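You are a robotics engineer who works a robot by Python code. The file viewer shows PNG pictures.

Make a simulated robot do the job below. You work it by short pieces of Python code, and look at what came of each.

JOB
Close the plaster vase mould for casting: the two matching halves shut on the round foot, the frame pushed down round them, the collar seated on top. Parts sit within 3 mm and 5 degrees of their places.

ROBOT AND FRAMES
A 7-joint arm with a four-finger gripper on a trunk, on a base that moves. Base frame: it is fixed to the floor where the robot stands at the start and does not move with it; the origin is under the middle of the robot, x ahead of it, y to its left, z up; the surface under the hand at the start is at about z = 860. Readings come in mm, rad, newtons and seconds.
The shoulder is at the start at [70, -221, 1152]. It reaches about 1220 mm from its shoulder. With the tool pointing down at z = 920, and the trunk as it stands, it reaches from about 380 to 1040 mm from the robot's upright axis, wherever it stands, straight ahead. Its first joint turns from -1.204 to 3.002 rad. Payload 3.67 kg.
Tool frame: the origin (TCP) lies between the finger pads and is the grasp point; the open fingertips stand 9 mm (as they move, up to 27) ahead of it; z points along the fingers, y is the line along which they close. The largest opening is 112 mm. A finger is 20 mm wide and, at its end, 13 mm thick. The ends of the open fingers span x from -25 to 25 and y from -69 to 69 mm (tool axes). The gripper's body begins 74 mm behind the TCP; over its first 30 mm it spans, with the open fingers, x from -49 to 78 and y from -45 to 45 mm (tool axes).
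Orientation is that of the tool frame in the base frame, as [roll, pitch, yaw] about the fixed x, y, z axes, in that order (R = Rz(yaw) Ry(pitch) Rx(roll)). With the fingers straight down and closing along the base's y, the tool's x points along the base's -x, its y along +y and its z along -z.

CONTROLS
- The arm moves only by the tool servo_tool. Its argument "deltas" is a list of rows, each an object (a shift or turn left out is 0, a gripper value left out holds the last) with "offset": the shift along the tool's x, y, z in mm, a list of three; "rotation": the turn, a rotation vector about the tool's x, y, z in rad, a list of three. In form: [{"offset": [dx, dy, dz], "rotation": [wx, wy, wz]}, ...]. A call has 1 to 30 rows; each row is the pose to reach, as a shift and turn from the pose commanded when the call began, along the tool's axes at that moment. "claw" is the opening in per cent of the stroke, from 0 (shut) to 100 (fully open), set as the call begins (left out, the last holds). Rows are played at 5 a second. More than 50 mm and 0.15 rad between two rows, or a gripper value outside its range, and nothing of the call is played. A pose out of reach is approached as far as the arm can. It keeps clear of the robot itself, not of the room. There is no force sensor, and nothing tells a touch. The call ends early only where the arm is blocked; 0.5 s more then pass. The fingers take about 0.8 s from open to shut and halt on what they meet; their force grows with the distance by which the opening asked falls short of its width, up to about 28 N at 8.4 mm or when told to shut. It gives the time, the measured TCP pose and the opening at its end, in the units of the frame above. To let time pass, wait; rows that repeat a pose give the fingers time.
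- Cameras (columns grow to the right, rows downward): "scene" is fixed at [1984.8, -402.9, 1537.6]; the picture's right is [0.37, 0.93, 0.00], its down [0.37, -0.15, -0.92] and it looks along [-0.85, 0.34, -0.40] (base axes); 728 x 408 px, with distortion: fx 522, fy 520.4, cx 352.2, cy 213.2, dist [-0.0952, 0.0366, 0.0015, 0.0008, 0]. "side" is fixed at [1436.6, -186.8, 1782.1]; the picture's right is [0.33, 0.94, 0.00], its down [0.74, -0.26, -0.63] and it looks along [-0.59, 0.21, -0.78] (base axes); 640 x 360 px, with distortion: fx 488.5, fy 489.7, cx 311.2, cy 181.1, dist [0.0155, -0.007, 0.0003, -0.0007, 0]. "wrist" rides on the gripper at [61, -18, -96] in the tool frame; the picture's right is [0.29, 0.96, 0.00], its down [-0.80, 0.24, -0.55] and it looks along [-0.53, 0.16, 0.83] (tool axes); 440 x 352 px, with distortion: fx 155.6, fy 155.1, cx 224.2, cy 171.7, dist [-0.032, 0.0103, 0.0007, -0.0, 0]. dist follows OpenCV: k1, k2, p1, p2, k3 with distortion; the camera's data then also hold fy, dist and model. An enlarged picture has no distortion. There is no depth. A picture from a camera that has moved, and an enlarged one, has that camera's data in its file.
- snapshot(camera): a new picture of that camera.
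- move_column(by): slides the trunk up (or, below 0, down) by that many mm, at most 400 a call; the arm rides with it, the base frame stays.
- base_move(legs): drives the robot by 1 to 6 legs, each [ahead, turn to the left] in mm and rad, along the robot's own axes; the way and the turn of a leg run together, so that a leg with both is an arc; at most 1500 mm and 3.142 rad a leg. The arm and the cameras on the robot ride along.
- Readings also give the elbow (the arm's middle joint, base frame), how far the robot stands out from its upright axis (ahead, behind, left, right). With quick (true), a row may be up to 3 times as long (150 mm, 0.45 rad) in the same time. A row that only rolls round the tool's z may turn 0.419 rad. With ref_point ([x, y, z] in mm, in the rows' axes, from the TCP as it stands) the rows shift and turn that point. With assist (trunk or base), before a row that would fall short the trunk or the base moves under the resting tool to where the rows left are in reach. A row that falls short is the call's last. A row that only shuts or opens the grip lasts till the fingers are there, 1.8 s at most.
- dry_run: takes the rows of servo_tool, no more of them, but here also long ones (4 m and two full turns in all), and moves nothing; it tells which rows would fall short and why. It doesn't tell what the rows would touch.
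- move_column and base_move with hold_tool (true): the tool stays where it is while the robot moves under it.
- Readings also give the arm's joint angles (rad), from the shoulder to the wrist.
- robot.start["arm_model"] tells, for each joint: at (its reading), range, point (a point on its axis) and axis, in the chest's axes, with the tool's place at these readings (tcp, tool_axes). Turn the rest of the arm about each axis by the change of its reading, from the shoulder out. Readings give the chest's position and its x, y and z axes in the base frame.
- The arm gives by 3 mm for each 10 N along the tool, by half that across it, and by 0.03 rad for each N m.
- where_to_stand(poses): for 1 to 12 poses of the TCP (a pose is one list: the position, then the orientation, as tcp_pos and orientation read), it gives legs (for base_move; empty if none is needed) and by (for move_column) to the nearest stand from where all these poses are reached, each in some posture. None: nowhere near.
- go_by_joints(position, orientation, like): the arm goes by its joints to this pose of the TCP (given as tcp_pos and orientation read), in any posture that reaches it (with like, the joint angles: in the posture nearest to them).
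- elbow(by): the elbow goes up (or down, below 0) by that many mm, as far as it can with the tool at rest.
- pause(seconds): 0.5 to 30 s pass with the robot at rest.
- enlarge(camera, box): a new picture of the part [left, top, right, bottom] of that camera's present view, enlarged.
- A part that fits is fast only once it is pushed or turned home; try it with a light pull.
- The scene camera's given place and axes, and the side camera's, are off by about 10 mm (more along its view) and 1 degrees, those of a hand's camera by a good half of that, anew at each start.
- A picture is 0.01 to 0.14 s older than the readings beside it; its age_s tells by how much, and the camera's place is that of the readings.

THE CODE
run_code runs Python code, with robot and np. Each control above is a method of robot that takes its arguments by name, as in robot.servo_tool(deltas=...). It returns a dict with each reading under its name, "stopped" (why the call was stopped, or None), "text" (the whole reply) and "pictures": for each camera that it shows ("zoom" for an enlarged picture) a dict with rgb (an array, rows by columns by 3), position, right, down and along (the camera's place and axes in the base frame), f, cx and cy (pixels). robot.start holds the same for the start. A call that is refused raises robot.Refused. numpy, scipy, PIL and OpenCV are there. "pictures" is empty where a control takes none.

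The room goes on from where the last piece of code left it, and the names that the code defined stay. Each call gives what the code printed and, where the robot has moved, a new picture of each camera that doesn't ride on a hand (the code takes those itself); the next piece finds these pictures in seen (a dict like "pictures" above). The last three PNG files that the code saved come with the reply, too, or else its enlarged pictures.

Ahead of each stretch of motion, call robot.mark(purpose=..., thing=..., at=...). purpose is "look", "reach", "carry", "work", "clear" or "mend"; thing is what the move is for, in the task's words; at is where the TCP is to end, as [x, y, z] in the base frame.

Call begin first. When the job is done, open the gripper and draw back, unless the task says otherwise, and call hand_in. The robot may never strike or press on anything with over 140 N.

Request:
begin()

```text
The code runs in /workdir/runs/start0.
clock: 0.0
tcp_pos: [547.7, -387.9, 1172.2]
orientation: [3.14, 0.0, 3.141]
grip_width: 111.9
joint angles: [2.96, -0.096, -0.433, 2.103, 0.202, -0.922, -0.536]
elbow: [193.4, -186.5, 1659.2]
trunk travel left (down, up): [-600.0, 240.0]
robot x, y, heading: [0.2, -0.4, 0.004]
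stands out: [616.0, 280.0, 300.0, 466.0]
chest position: [-0.2, 0.4, 1152.5]
chest axes: [[1.0, 0.0, -0.0001], [0.0, 1.0, 0.0003], [0.0001, -0.0003, 1.0]]
at 0 s; pictures: scene, side
```

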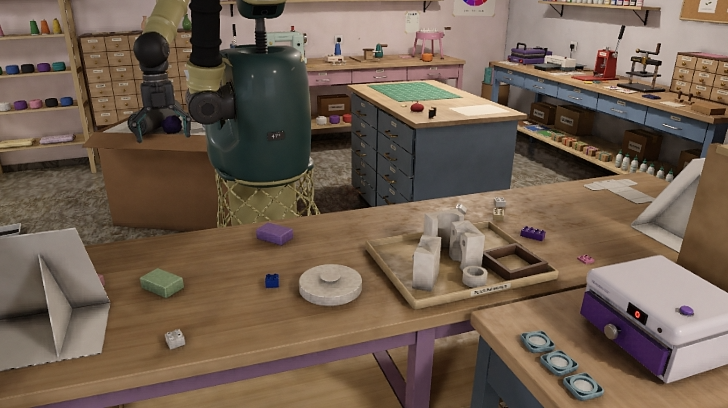

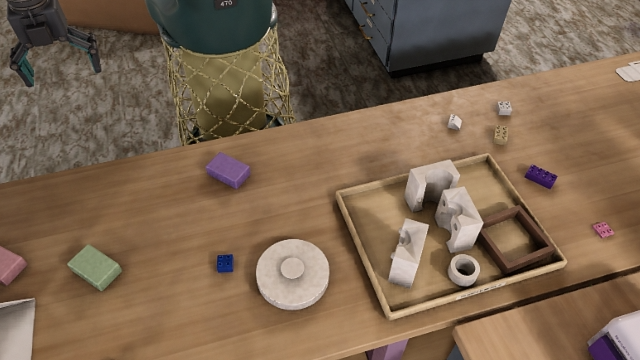

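```python
import numpy as np, cv2
from PIL import Image
print(robot.start.keys())
print(robot.start['arm_model'])
def save(p,name):
    Image.fromarray(np.asarray(p['rgb']).astype(np.uint8)).save(name)
for k,v in robot.start['pictures'].items(): print(k,{a:b for a,b in v.items() if a!='rgb'})
z1=robot.enlarge(camera='side',box=[380,150,510,300])
z2=robot.enlarge(camera='scene',box=[400,195,520,305])
z3=robot.enlarge(camera='side',box=[240,225,345,320])
for z in (z1,z2,z3):
    p=z['pictures']['zoom'];print(p['rgb'].shape,{a:b for a,b in p.items() if a!='rgb'})
```

```text
dict_keys(['stopped', 'text', 'clock', 'tcp_pos', 'orientation', 'grip_width', 'joint angles', 'elbow', 'trunk travel left (down, up)', 'robot x, y, heading', 'stands out', 'chest position', 'chest axes', 'pictures', 'arm_model'])
{'at': [2.96008, -0.09529, -0.43197, 2.10242, 0.20298, -0.92223, -0.53669], 'range': [[-1.15192, 2.96706], [-0.40143, 2.56563], [-2.56563, 2.56563], [0.03491, 2.51327], [-2.86234, 2.86234], [-2.00713, 2.00713], [-3.00197, 3.00197]], 'point': [[69.9, -135.8, 0.1], [69.9, -221.1, 0.2], [97.9, -206.2, 152.9], [196.2, -186.7, 504.7], [323.8, -254.1, 440.5], [547.4, -387.1, 243.5], [547.4, -387.1, 188.5]], 'axis': [[0.0, -1.0, 0.0003], [0.9836, -0.0001, -0.1805], [0.1797, 0.0955, 0.9791], [0.3962, 0.904, -0.1608], [0.685, -0.4077, -0.6038], [-0.5113, -0.8594, 0.0001], [0.0002, -0.0003, -1.0]], 'slides': [False, False, False, False, False, False, False], 'tcp': [547.4, -387.2, 22.0], 'tool_axes': [[-1.0, 0.0001, -0.0002], [0.0001, 1.0, -0.0003], [0.0002, -0.0003, -1.0]]}
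scene {'position': array([1984.8, -402.9, 1537.6]), 'right': array([0.3706, 0.9288, 0.    ]), 'down': array([ 0.3736, -0.1491, -0.9155]), 'along': array([-0.8503,  0.3393, -0.4023]), 'f': 522.0, 'cx': 352.2, 'cy': 213.2, 'fy': 520.4, 'dist': array([-0.0952,  0.0366,  0.0015,  0.0008,  0.    ]), 'model': 'radial', 'age_s': 0.085}
wrist {'position': array([ 488.1, -406. , 1269.6]), 'right': array([-0.2878,  0.9577, -0.    ]), 'down': array([0.7973, 0.2397, 0.5541]), 'along': array([ 0.5306,  0.1595, -0.8325]), 'f': 155.6, 'cx': 224.2, 'cy': 171.7, 'fy': 155.1, 'dist': array([-0.032 ,  0.0103,  0.0007, -0.    ,  0.    ]), 'model': 'radial', 'age_s': 0.049}
side {'position': array([1436.6, -186.8, 1782.1]), 'right': array([0.3335, 0.9428, 0.    ]), 'down': array([ 0.7358, -0.2602, -0.6252]), 'along': array([-0.5895,  0.2085, -0.7804]), 'f': 488.5, 'cx': 311.2, 'cy': 181.1, 'fy': 489.7, 'dist': array([ 0.0155, -0.007 ,  0.0003, -0.0007,  0.    ]), 'model': 'radial', 'age_s': 0.061}
(358, 640, 3) {'position': array([1436.6, -186.8, 1782.1]), 'right': array([0.3335, 0.9428, 0.    ]), 'down': array([ 0.7358, -0.2602, -0.6252]), 'along': array([-0.5895,  0.2085, -0.7804]), 'f': 1171.1, 'cx': -0.5, 'cy': 74.3, 'age_s': 0.061}
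(409, 728, 3) {'position': array([1984.8, -402.9, 1537.6]), 'right': array([0.3706, 0.9288, 0.    ]), 'down': array([ 0.3736, -0.1491, -0.9155]), 'along': array([-0.8503,  0.3393, -0.4023]), 'f': 1912.6, 'cx': -34.6, 'cy': 67.8, 'age_s': 0.085}
(358, 640, 3) {'position': array([1436.6, -186.8, 1782.1]), 'right': array([0.3335, 0.9428, 0.    ]), 'down': array([ 0.7358, -0.2602, -0.6252]), 'along': array([-0.5895,  0.2085, -0.7804]), 'f': 1850.7, 'cx': 390.7, 'cy': -165.9, 'age_s': 0.061}
at 0 s; pictures: 002_zoom.png, 003_zoom.png, 004_zoom.png
```

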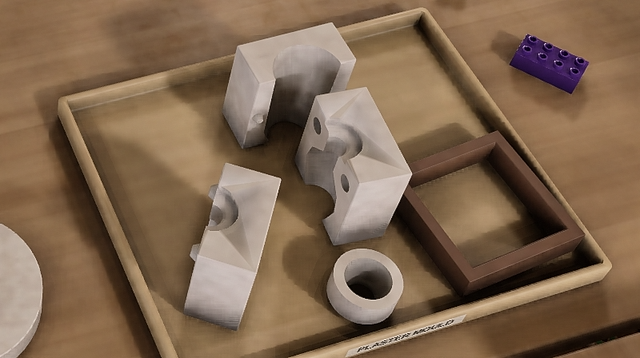

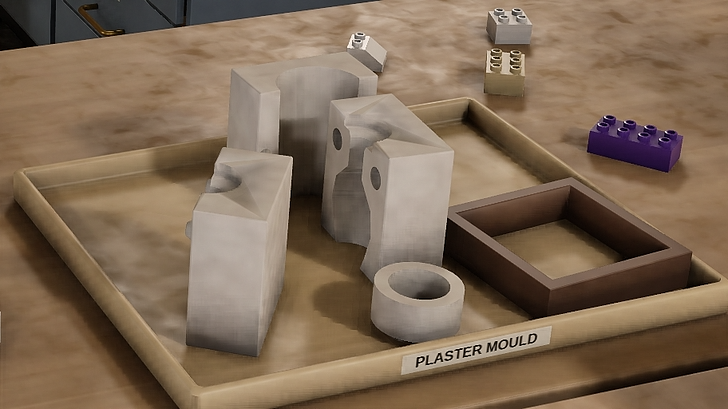

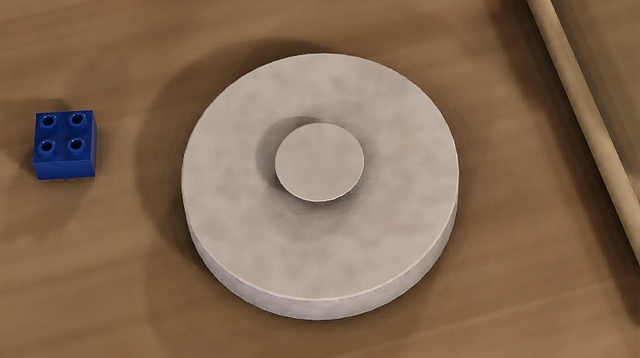

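```python
Z={}
def zoom(cam,box,name,scale=2):
    z=robot.enlarge(camera=cam,box=box)['pictures']['zoom']
    Z[name]=z
    im=Image.fromarray(z['rgb'])
    im=im.resize((im.width*scale,im.height*scale),Image.BICUBIC)
    im.save(name+'.png')
    print(name,z['rgb'].shape,z['f'],z['cx'],z['cy'])
    return z
zoom('side',[360,222,466,292],'sA')
zoom('side',[405,183,511,255],'sB')
zoom('side',[380,155,486,215],'sC')
```

```text
sA (358, 640, 3) 2507.0 -202.3 -209.0
sB (358, 640, 3) 2440.6 -412.7 -9.6
sC (358, 640, 3) 2925.4 -408.7 155.6
at 0 s; pictures: sA.png, sB.png, sC.png
```

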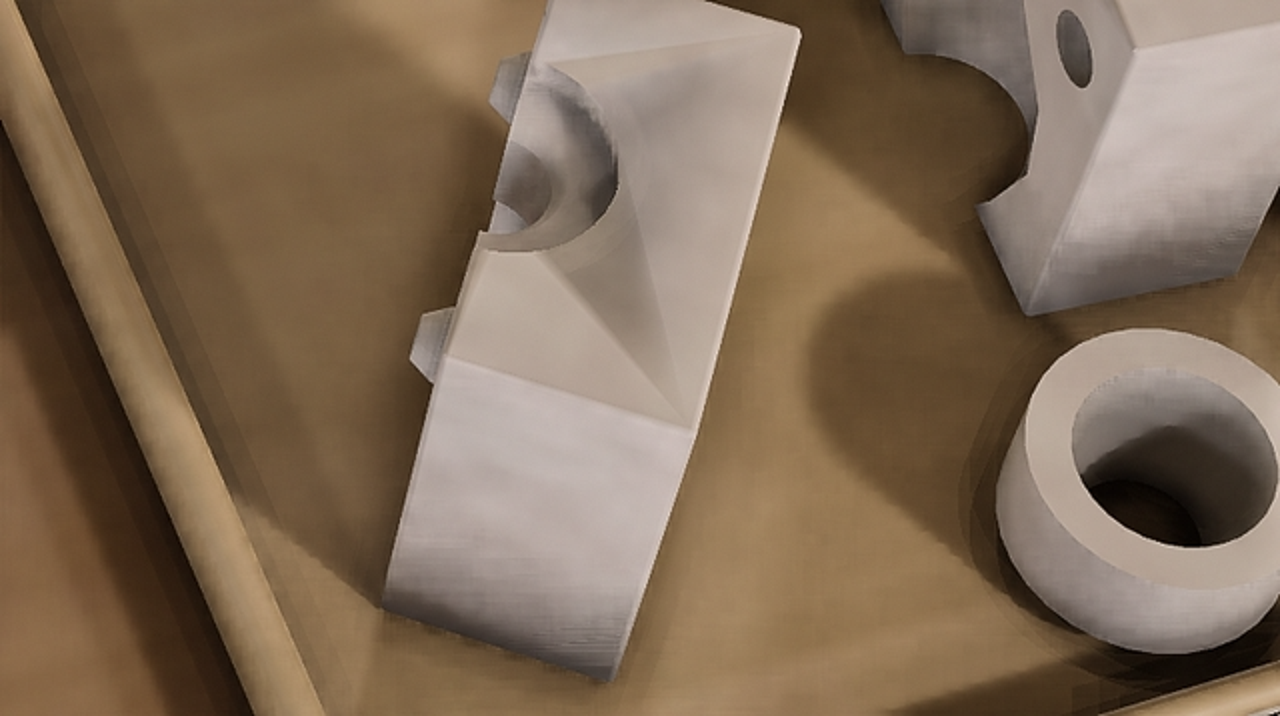

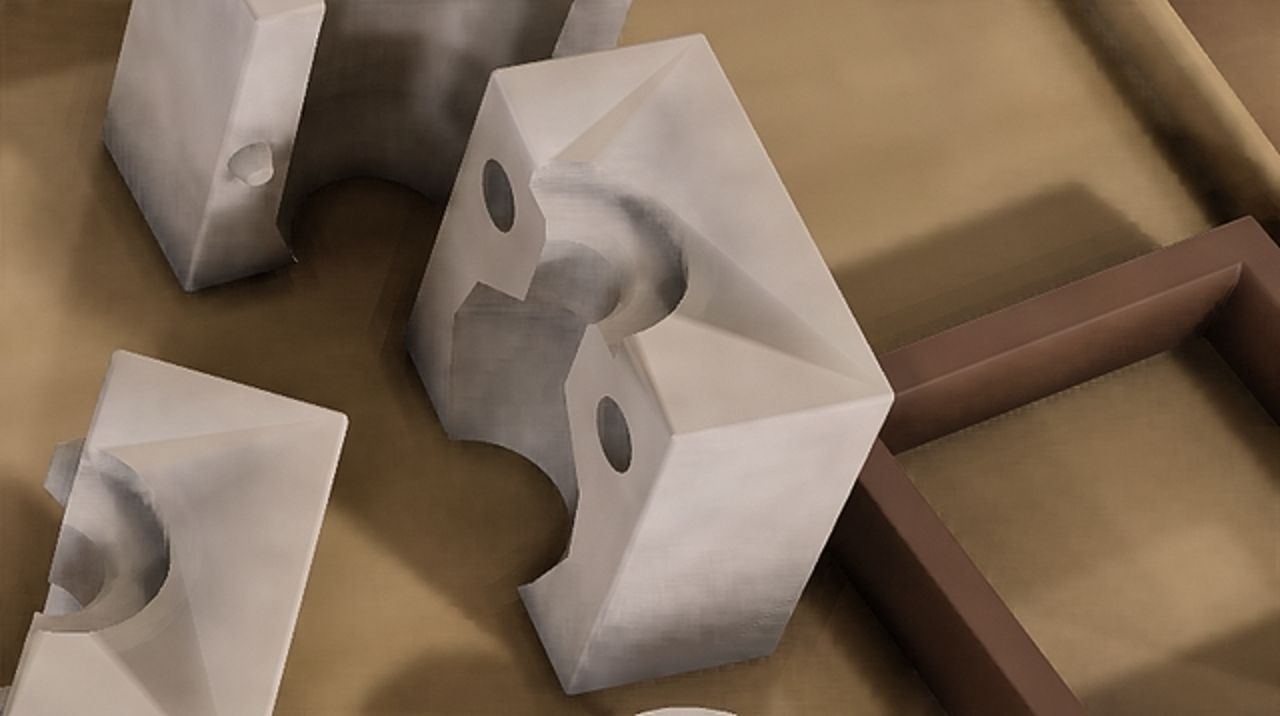

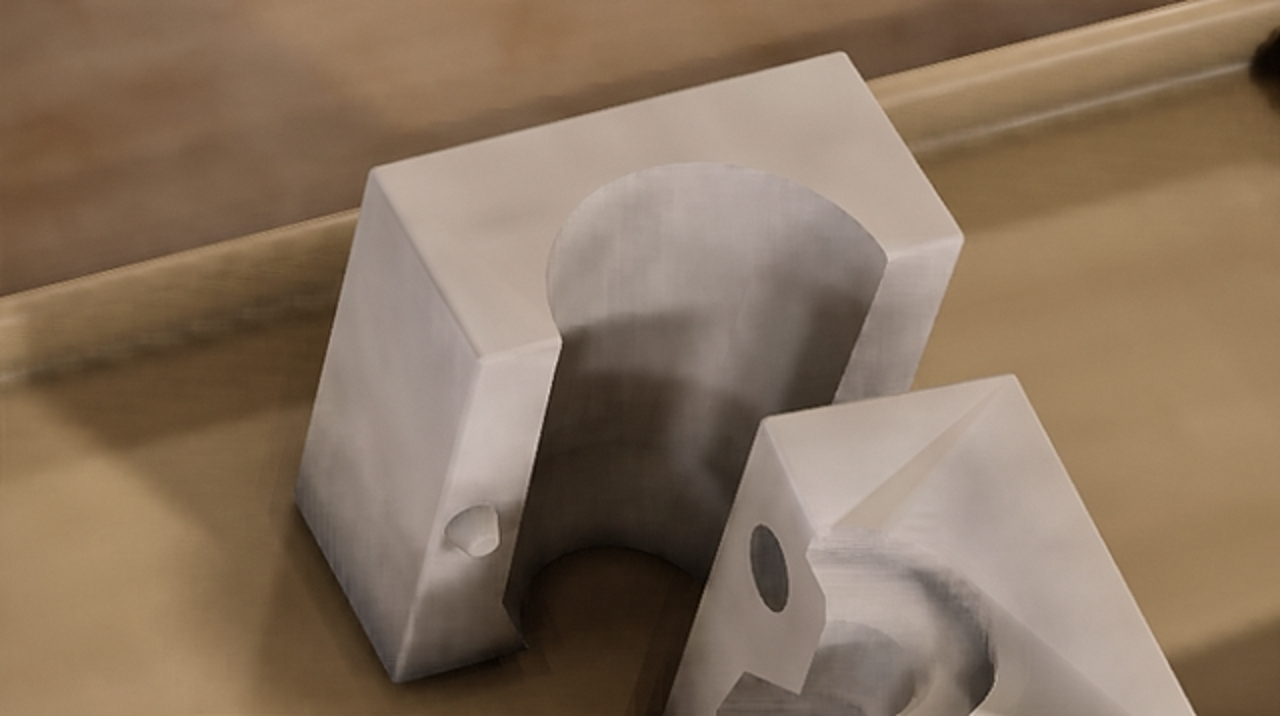

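```python
zoom('scene',[385,228,506,296],'cA')
zoom('scene',[400,203,521,271],'cB')
zoom('scene',[450,230,571,298],'cF')
```

```text
cA (409, 728, 3) 3097.0 -193.8 -88.1
cB (409, 728, 3) 3097.0 -283.7 61.8
cF (409, 728, 3) 3053.8 -574.1 -97.7
at 0 s; pictures: cA.png, cB.png, cF.png
```

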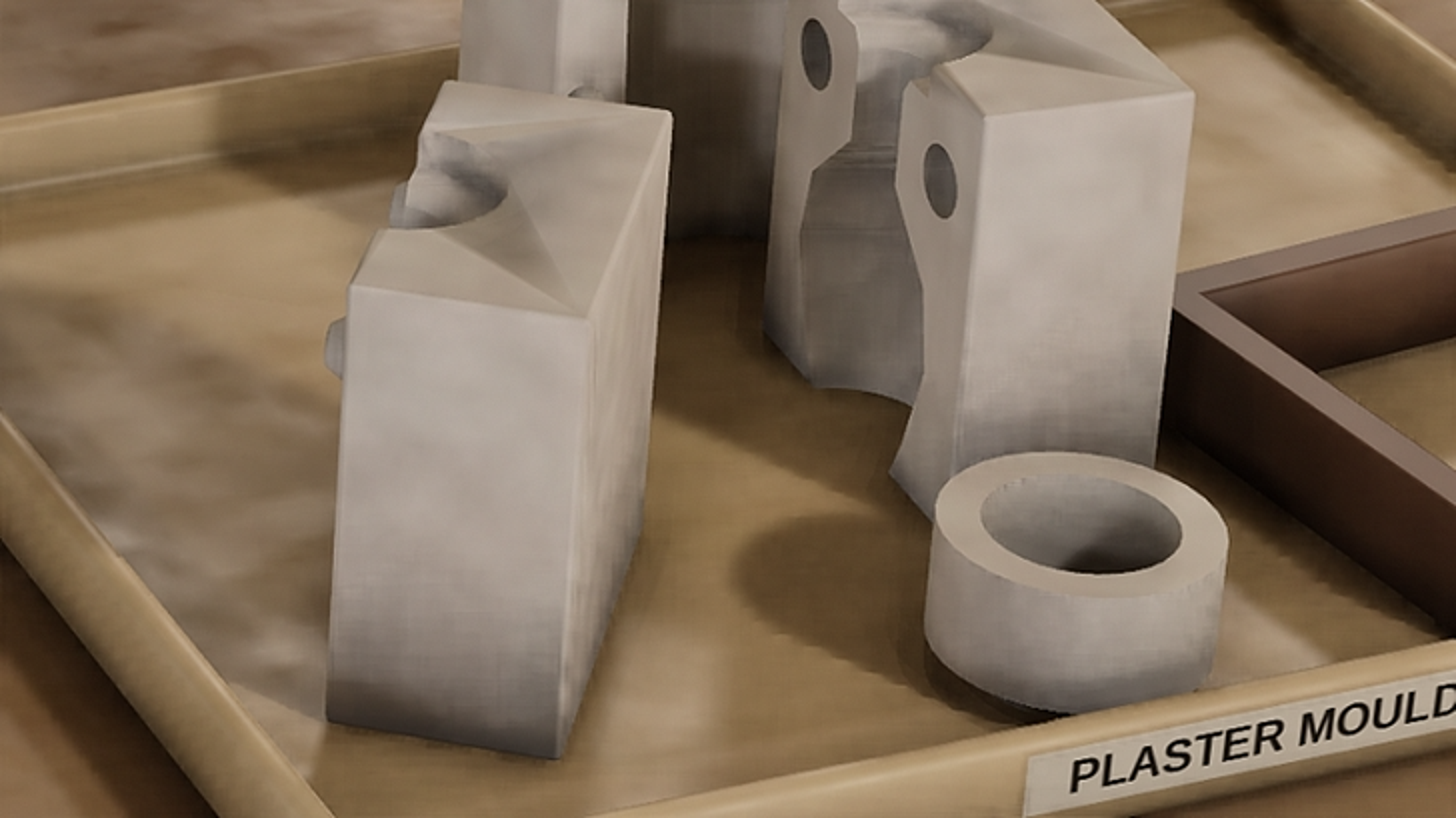

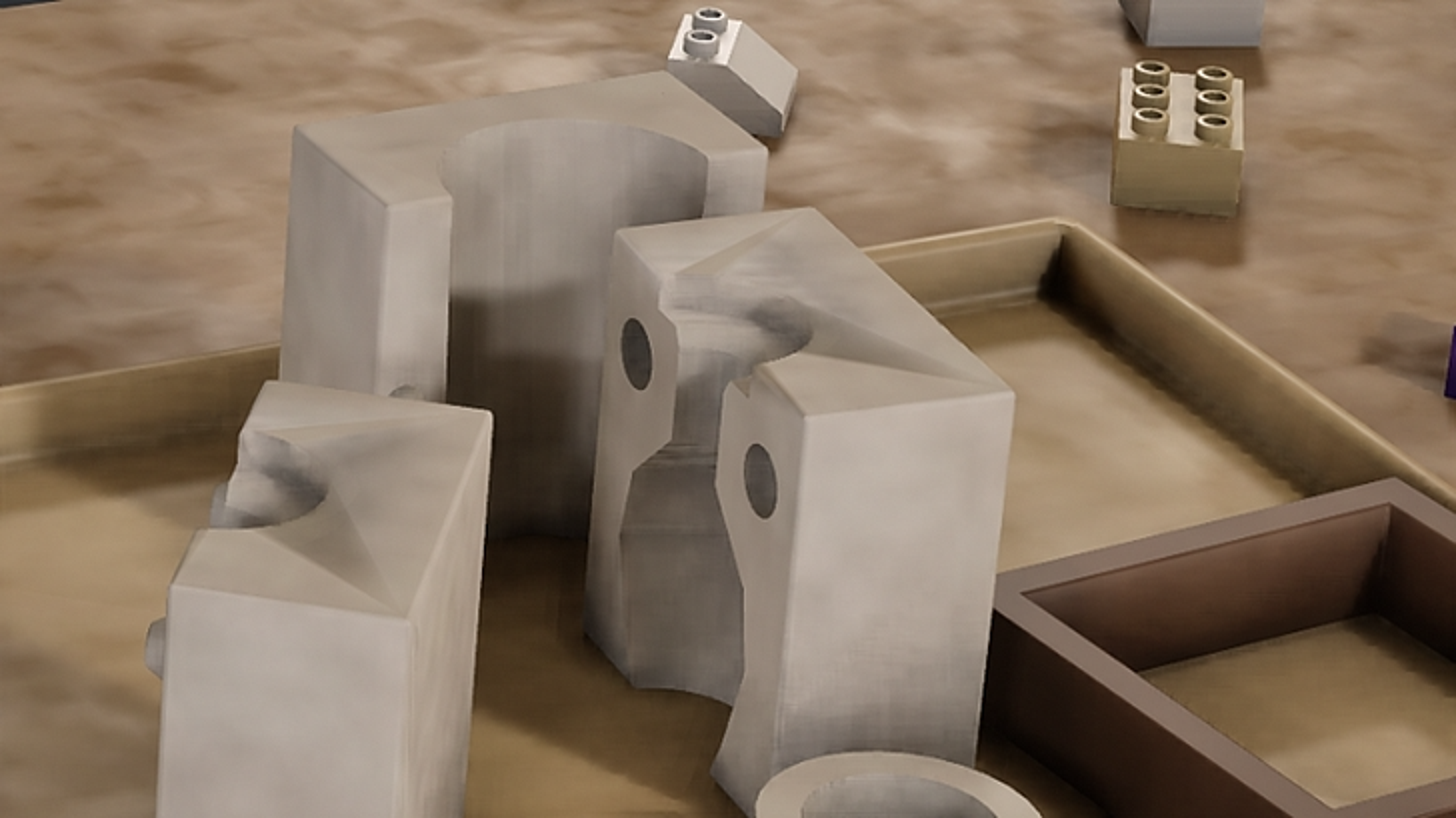

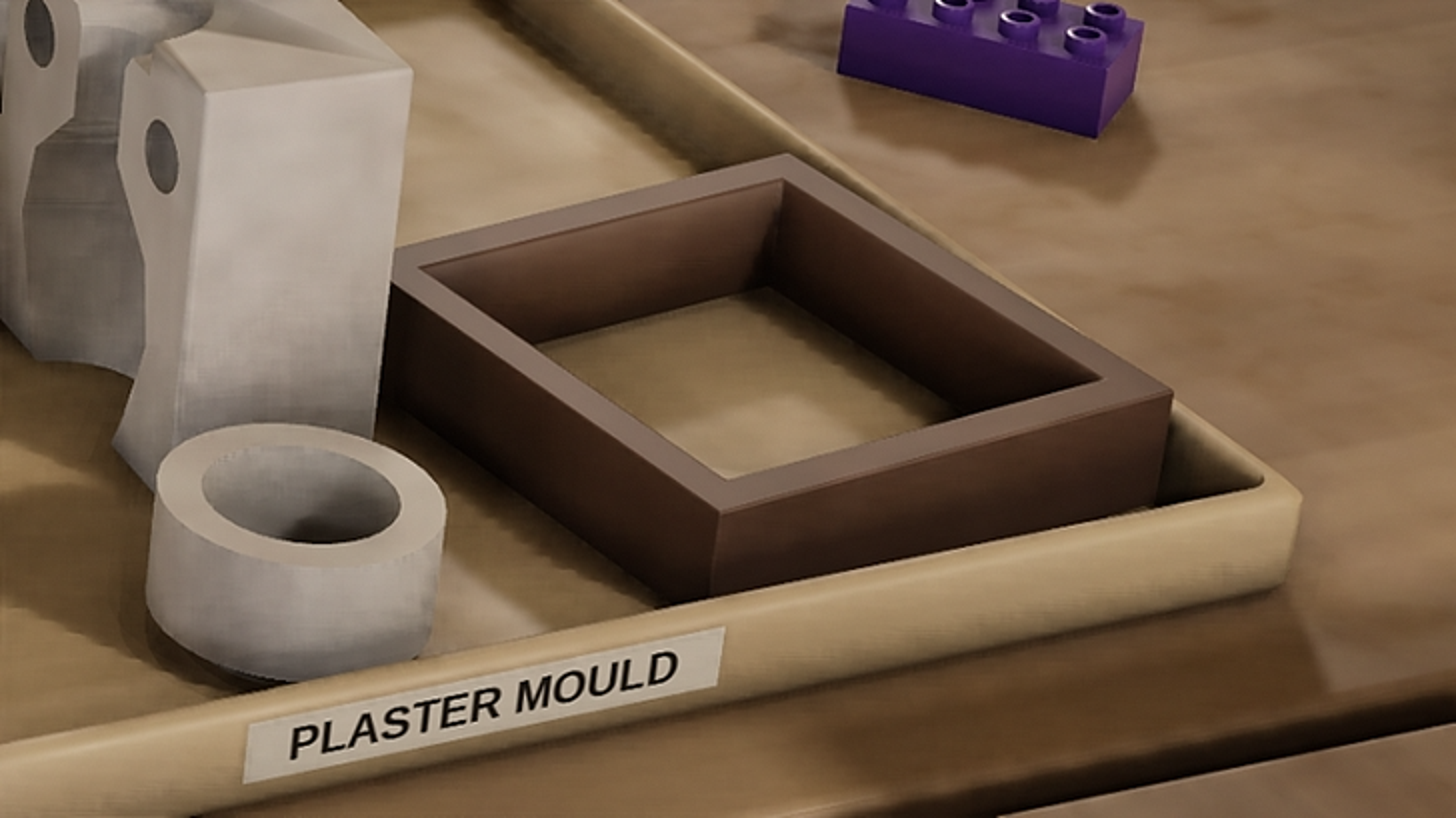

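```python
zoom('scene',[272,250,393,318],'cFoot')
zoom('side',[230,233,363,311],'sFoot')
zoom('side',[440,200,582,290],'sF')
```

```text
cFoot (409, 728, 3) 3100.9 482.2 -219.4
sFoot (358, 640, 3) 2253.8 387.7 -238.9
sF (358, 640, 3) 1951.1 -476.3 -75.0
at 0 s; pictures: cFoot.png, sFoot.png, sF.png
```

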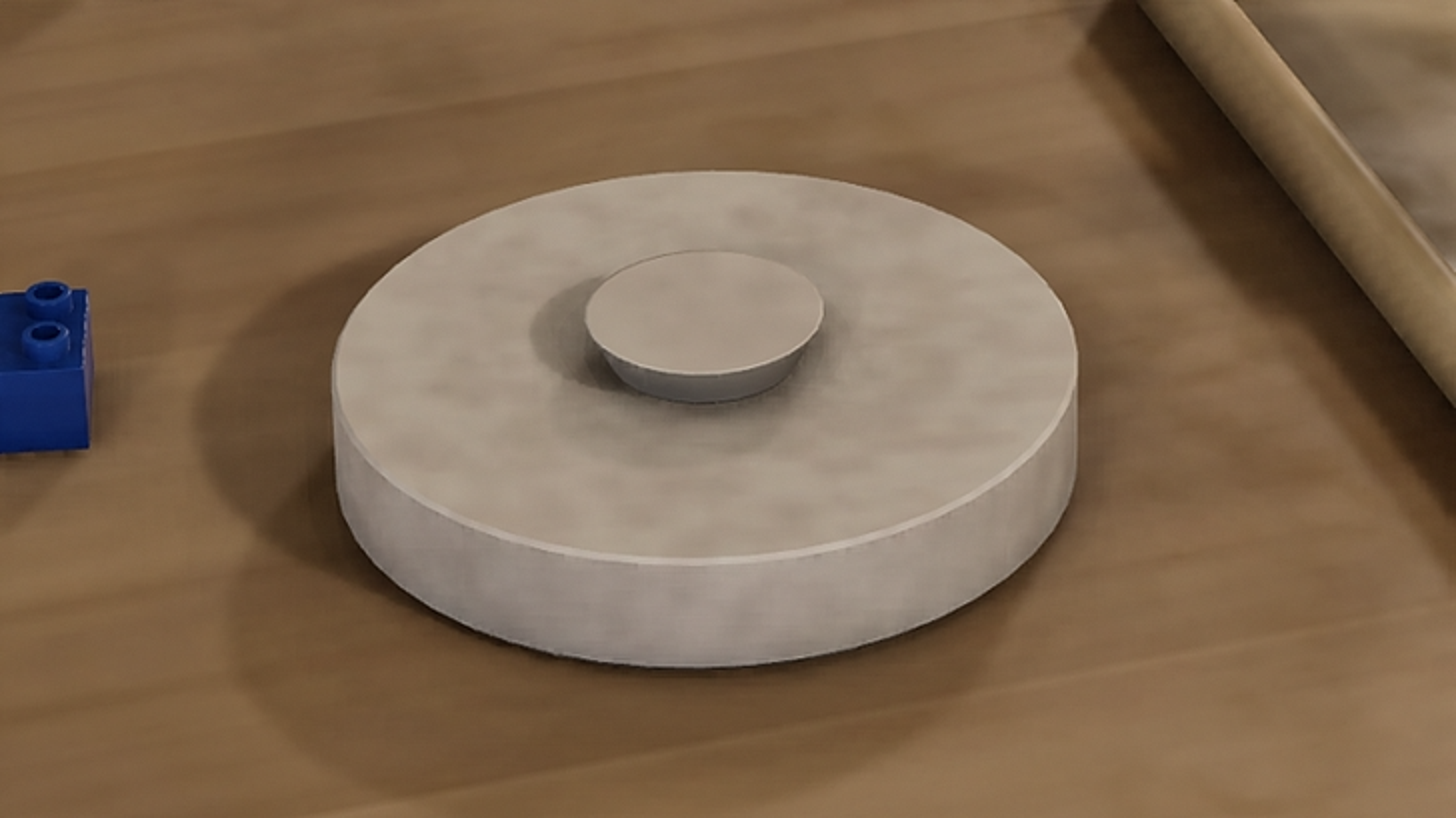

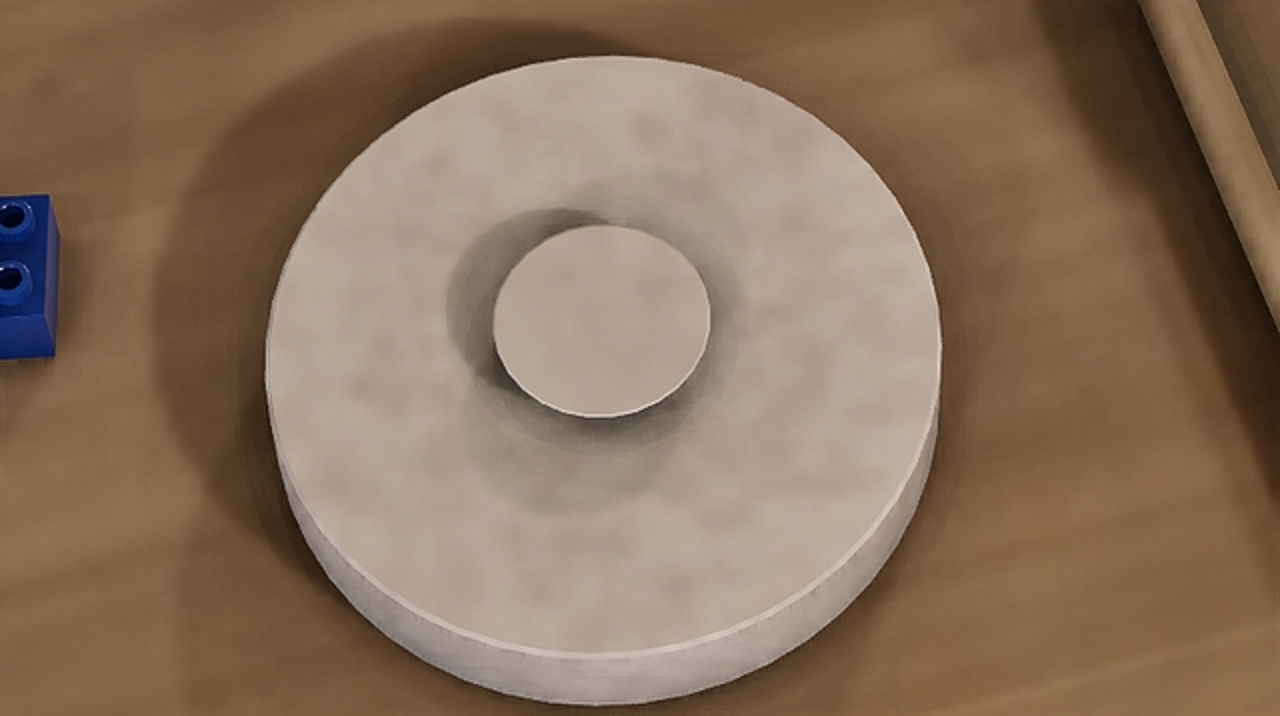

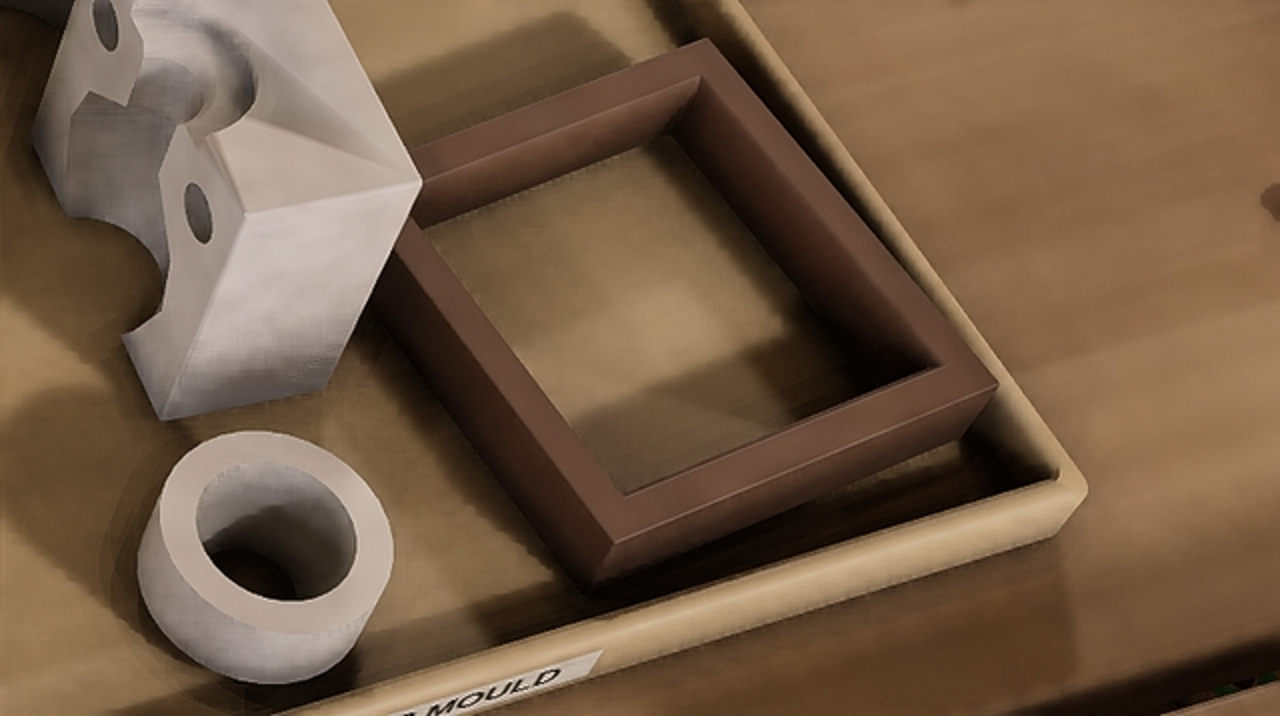

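```python
zoom('scene',[100,80,221,148],'cG')
zoom('side',[0,10,142,90],'sG')
w=robot.snapshot(camera='wrist')['pictures']['wrist']
Z['w0']=w
Image.fromarray(w['rgb']).resize((1320,1056),Image.BICUBIC).save('w0.png')
```

```text
cG (409, 728, 3) 2971.3 1479.4 784.1
sG (358, 640, 3) 2195.5 1393.3 764.5
at 0 s; pictures: cG.png, sG.png, w0.png
```

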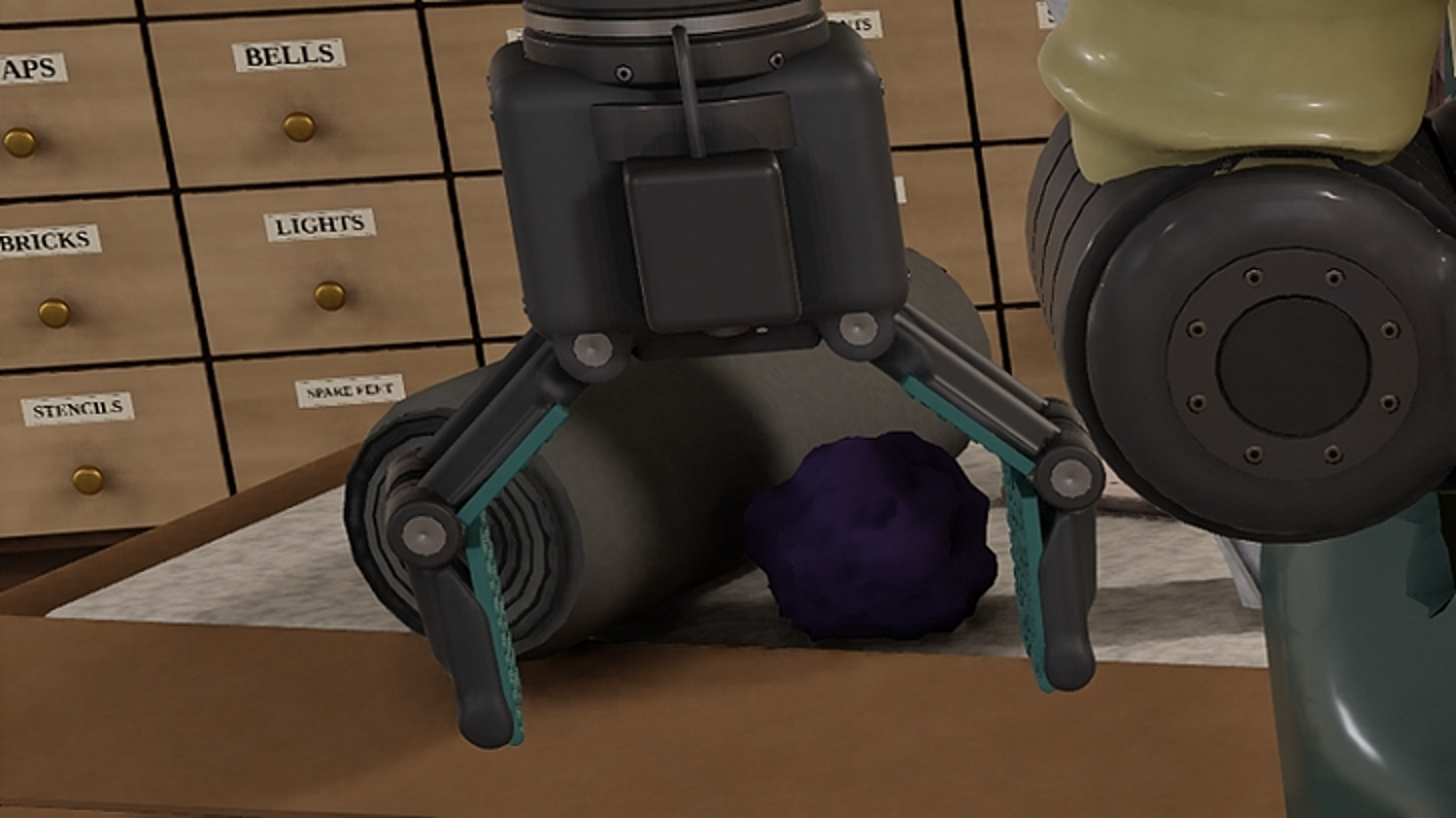

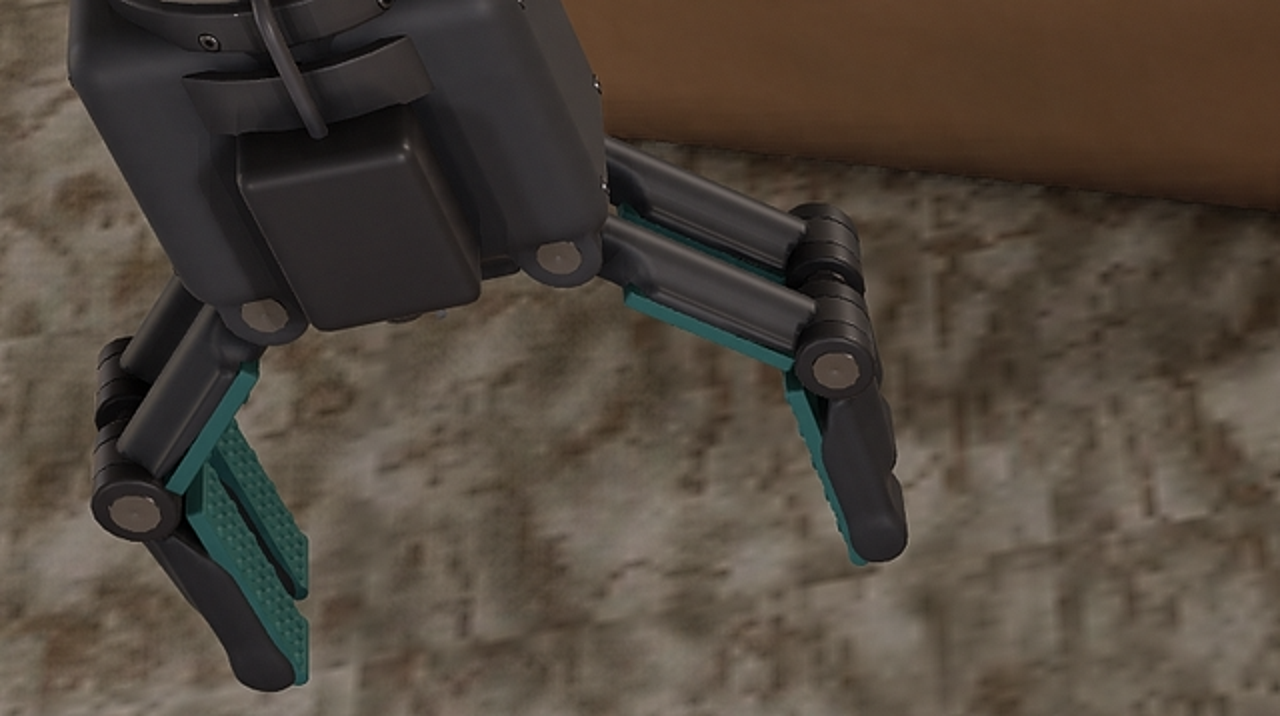

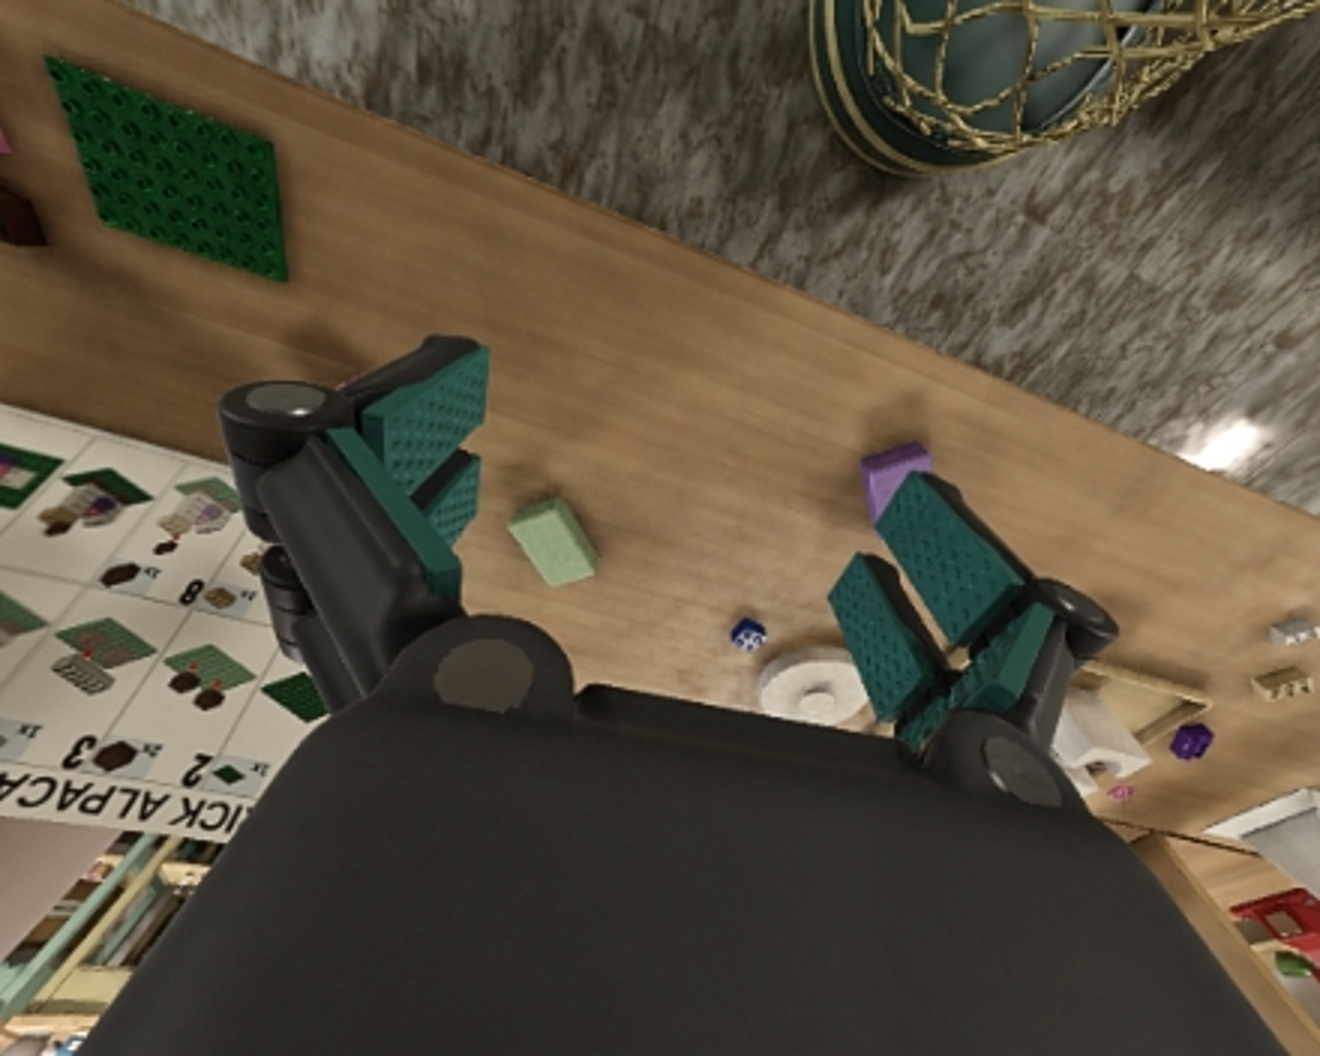

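```python
from scipy.spatial.transform import Rotation as Rot
from scipy.optimize import least_squares
np.set_printoptions(precision=2,suppress=True,linewidth=160)
def camR(p):
    M=np.array([p['right'],p['down'],p['along']]).T
    U,_,V=np.linalg.svd(M);return U@V
def norm_xy(name,uv,s=2):
    p=Z[name];u=(uv[0]+.5)/s-.5;v=(uv[1]+.5)/s-.5
    if 'dist' in p and p['dist'] is not None:
        K=np.array([[p['f'],0,p['cx']],[0,p.get('fy',p['f']),p['cy']],[0,0,1]])
        r=cv2.undistortPointsIter(np.array([[[u,v]]],float),K,np.array(p['dist']),None,None,(3,100,1e-9))
        return r[0,0]
    return np.array([(u-p['cx'])/p['f'],(v-p['cy'])/p['f']])
def ray0(name,uv,s=2):
    p=Z[name];x=norm_xy(name,uv,s);d=camR(p)@np.array([*x,1]);return np.array(p['position']),d/np.linalg.norm(d)
def tri(rays):
    A=np.zeros((3,3));b=np.zeros(3)
    for o,d in rays:
        M=np.eye(3)-np.outer(d,d);A+=M;b+=M@o
    X=np.linalg.solve(A,b)
    return X,[np.linalg.norm(np.cross(X-o,d)) for o,d in rays]
P={
'A1':[('sB',(116,349)),('cA',(444,80))],
'A2':[('sA',(802,29)),('cA',(673,111))],
'A3':[('sA',(696,431)),('cA',(588,319))],
'A4':[('sA',(446,357)),('cA',(350,286))],
'A3b':[('sA',(612,683)),('cA',(561,759))],
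'A4b':[('sA',(384,607)),('cA',(326,720))],
'B1':[('sB',(494,70)),('cB',(616,230))],
'B2':[('sB',(704,33)),('cB',(813,207))],
'B3':[('sB',(895,397)),('cB',(1015,392))],
'B4':[('sB',(673,436)),('cB',(806,416))],
'B1b':[('sB',(408,343)),('cB',(584,632))],
'Bs1':[('sB',(498,195)),('cB',(637,354))],
'Bs2':[('sB',(614,434)),('cB',(760,481))],
'C1':[('sC',(371,169)),('cB',(295,126))],
'C2':[('sC',(844,51)),('cB',(668,70))],
'C3':[('sC',(965,237)),('cB',(768,149))],
'C4':[('sC',(481,360)),('cB',(387,206))],
'F1':[('sF',(708,38)),('cF',(787,153))],
'F2':[('sF',(999,385)),('cF',(1173,392))],
'F3':[('sF',(613,544)),('cF',(719,514))],
'F1i':[('sF',(700,76)),('cF',(783,179))],
'F2i':[('sF',(941,366)),('cF',(1102,378))],
'F3i':[('sF',(624,495)),('cF',(726,480))],
'F1ib':[('sF',(668,135)),('cF',(768,285))],
'boss':[('sFoot',(602,320)),('cFoot',(705,312))],
'collar':[('sF',(276,532)),('cF',(301,495))],
'g1':[('sG',(263,316)),('cG',(592,349))],
'g2':[('sG',(559,258)),('cG',(858,329))],
'g3':[('sG',(134,514)),('cG',(423,537))],
'g4':[('sG',(835,370)),('cG',(1070,479))],
}
X0={}
for k,v in P.items():
    X,e=tri([ray0(*o) for o in v]);X0[k]=X;print(k,X,np.round(e,2))
for a,b in [('A1','A2'),('A2','A3'),('A3','A4'),('A4','A1'),('A3','A3b'),('A4','A4b'),('B1','B2'),('B2','B3'),('B3','B4'),('B4','B1'),('F1','F2'),('F2','F3'),('F1i','F2i'),('F2i','F3i')]:
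    print(a,b,np.linalg.norm(X0[a]-X0[b]).round(1),X0[b]-X0[a])
```

```text
A1 [979.53 178.68 974.51] [3.95 3.95]
A2 [1009.2   215.32  974.17] [4.02 4.02]
A3 [1080.53  155.09  973.87] [3.41 3.41]
A4 [1051.52  119.02  973.88] [3.61 3.61]
A3b [1082.38  154.61  876.64] [3.73 3.73]
A4b [1052.21  118.91  876.53] [3.26 3.26]
B1 [941.99 285.46 974.01] [4.35 4.35]
B2 [947.97 331.87 974.09] [4.24 4.24]
B3 [1040.93  320.02  973.58] [3.9 3.9]
B4 [1034.49  273.67  973.73] [4.04 4.04]
B1b [944.04 285.2  876.22] [3.85 3.85]
Bs1 [958.18 282.69 951.86] [4.36 4.36]
Bs2 [1018.79  275.23  951.18] [3.94 3.94]
C1 [869.3  246.03 975.6 ] [4.77 4.77]
C2 [872.3  341.37 975.01] [5.07 5.07]
C3 [917.89 339.52 974.29] [4.48 4.48]
C4 [914.93 244.06 975.43] [4.34 4.34]
F1 [990.42 465.48 902.47] [4.03 4.03]
F2 [1110.33  472.5   901.02] [3.64 3.64]
F3 [1116.92  350.63  901.45] [3.62 3.62]
F1i [1000.88  455.96  902.58] [4.23 4.23]
F2i [1100.79  461.48  901.71] [3.84 3.84]
F3i [1105.58  361.34  901.09] [3.44 3.44]
F1ib [1002.27  454.69  876.39] [4.3 4.3]
boss [974.35 -59.36 906.99] [3.88 3.88]
collar [1088.25  268.36  908.34] [3.67 3.67]
g1 [ 599.73 -406.12 1263.35] [3.69 3.69]
g2 [ 598.9  -351.3  1263.17] [3.85 3.85]
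g3 [ 598.53 -446.28 1225.41] [3.68 3.68]
g4 [ 597.63 -311.06 1225.92] [4.08 4.08]
A1 A2 47.2 [29.67 36.64 -0.34]
A2 A3 93.4 [ 71.32 -60.23  -0.3 ]
A3 A4 46.3 [-29.01 -36.07   0.01]
A4 A1 93.5 [-71.99  59.66   0.63]
A3 A3b 97.3 [  1.85  -0.48 -97.23]
A4 A4b 97.4 [  0.68  -0.11 -97.35]
B1 B2 46.8 [ 5.98 46.41  0.08]
B2 B3 93.7 [ 92.96 -11.85  -0.51]
B3 B4 46.8 [ -6.44 -46.35   0.15]
B4 B1 93.2 [-92.5   11.79   0.28]
F1 F2 120.1 [119.91   7.01  -1.46]
F2 F3 122.0 [   6.59 -121.86    0.44]
F1i F2i 100.1 [99.91  5.52 -0.86]
F2i F3i 100.3 [   4.79 -100.14   -0.63]
at 0 s; pictures: none, as the robot has not moved
```

```python
POSE={}
def pose_of(r):
    return np.array(r['tcp_pos'],float),Rot.from_euler('xyz',r['orientation']).as_matrix()
POSE['p0']=pose_of(robot.start)
print(robot.start['tcp_pos'],robot.start['orientation'])
zoom('wrist',[230,140,330,250],'w0a',3)
zoom('wrist',[60,100,210,245],'w0b',3)
zoom('wrist',[300,185,440,285],'w0c',3)
```

```text
[547.7, -387.9, 1172.2] [3.14, 0.0, 3.141]
w0a (351, 440, 3) 486.9 42.5 100.9
w0b (351, 440, 3) 365.9 434.7 173.9
w0c (351, 440, 3) 474.2 -232.8 -22.3
at 0 s; pictures: w0a.png, w0b.png, w0c.png
```

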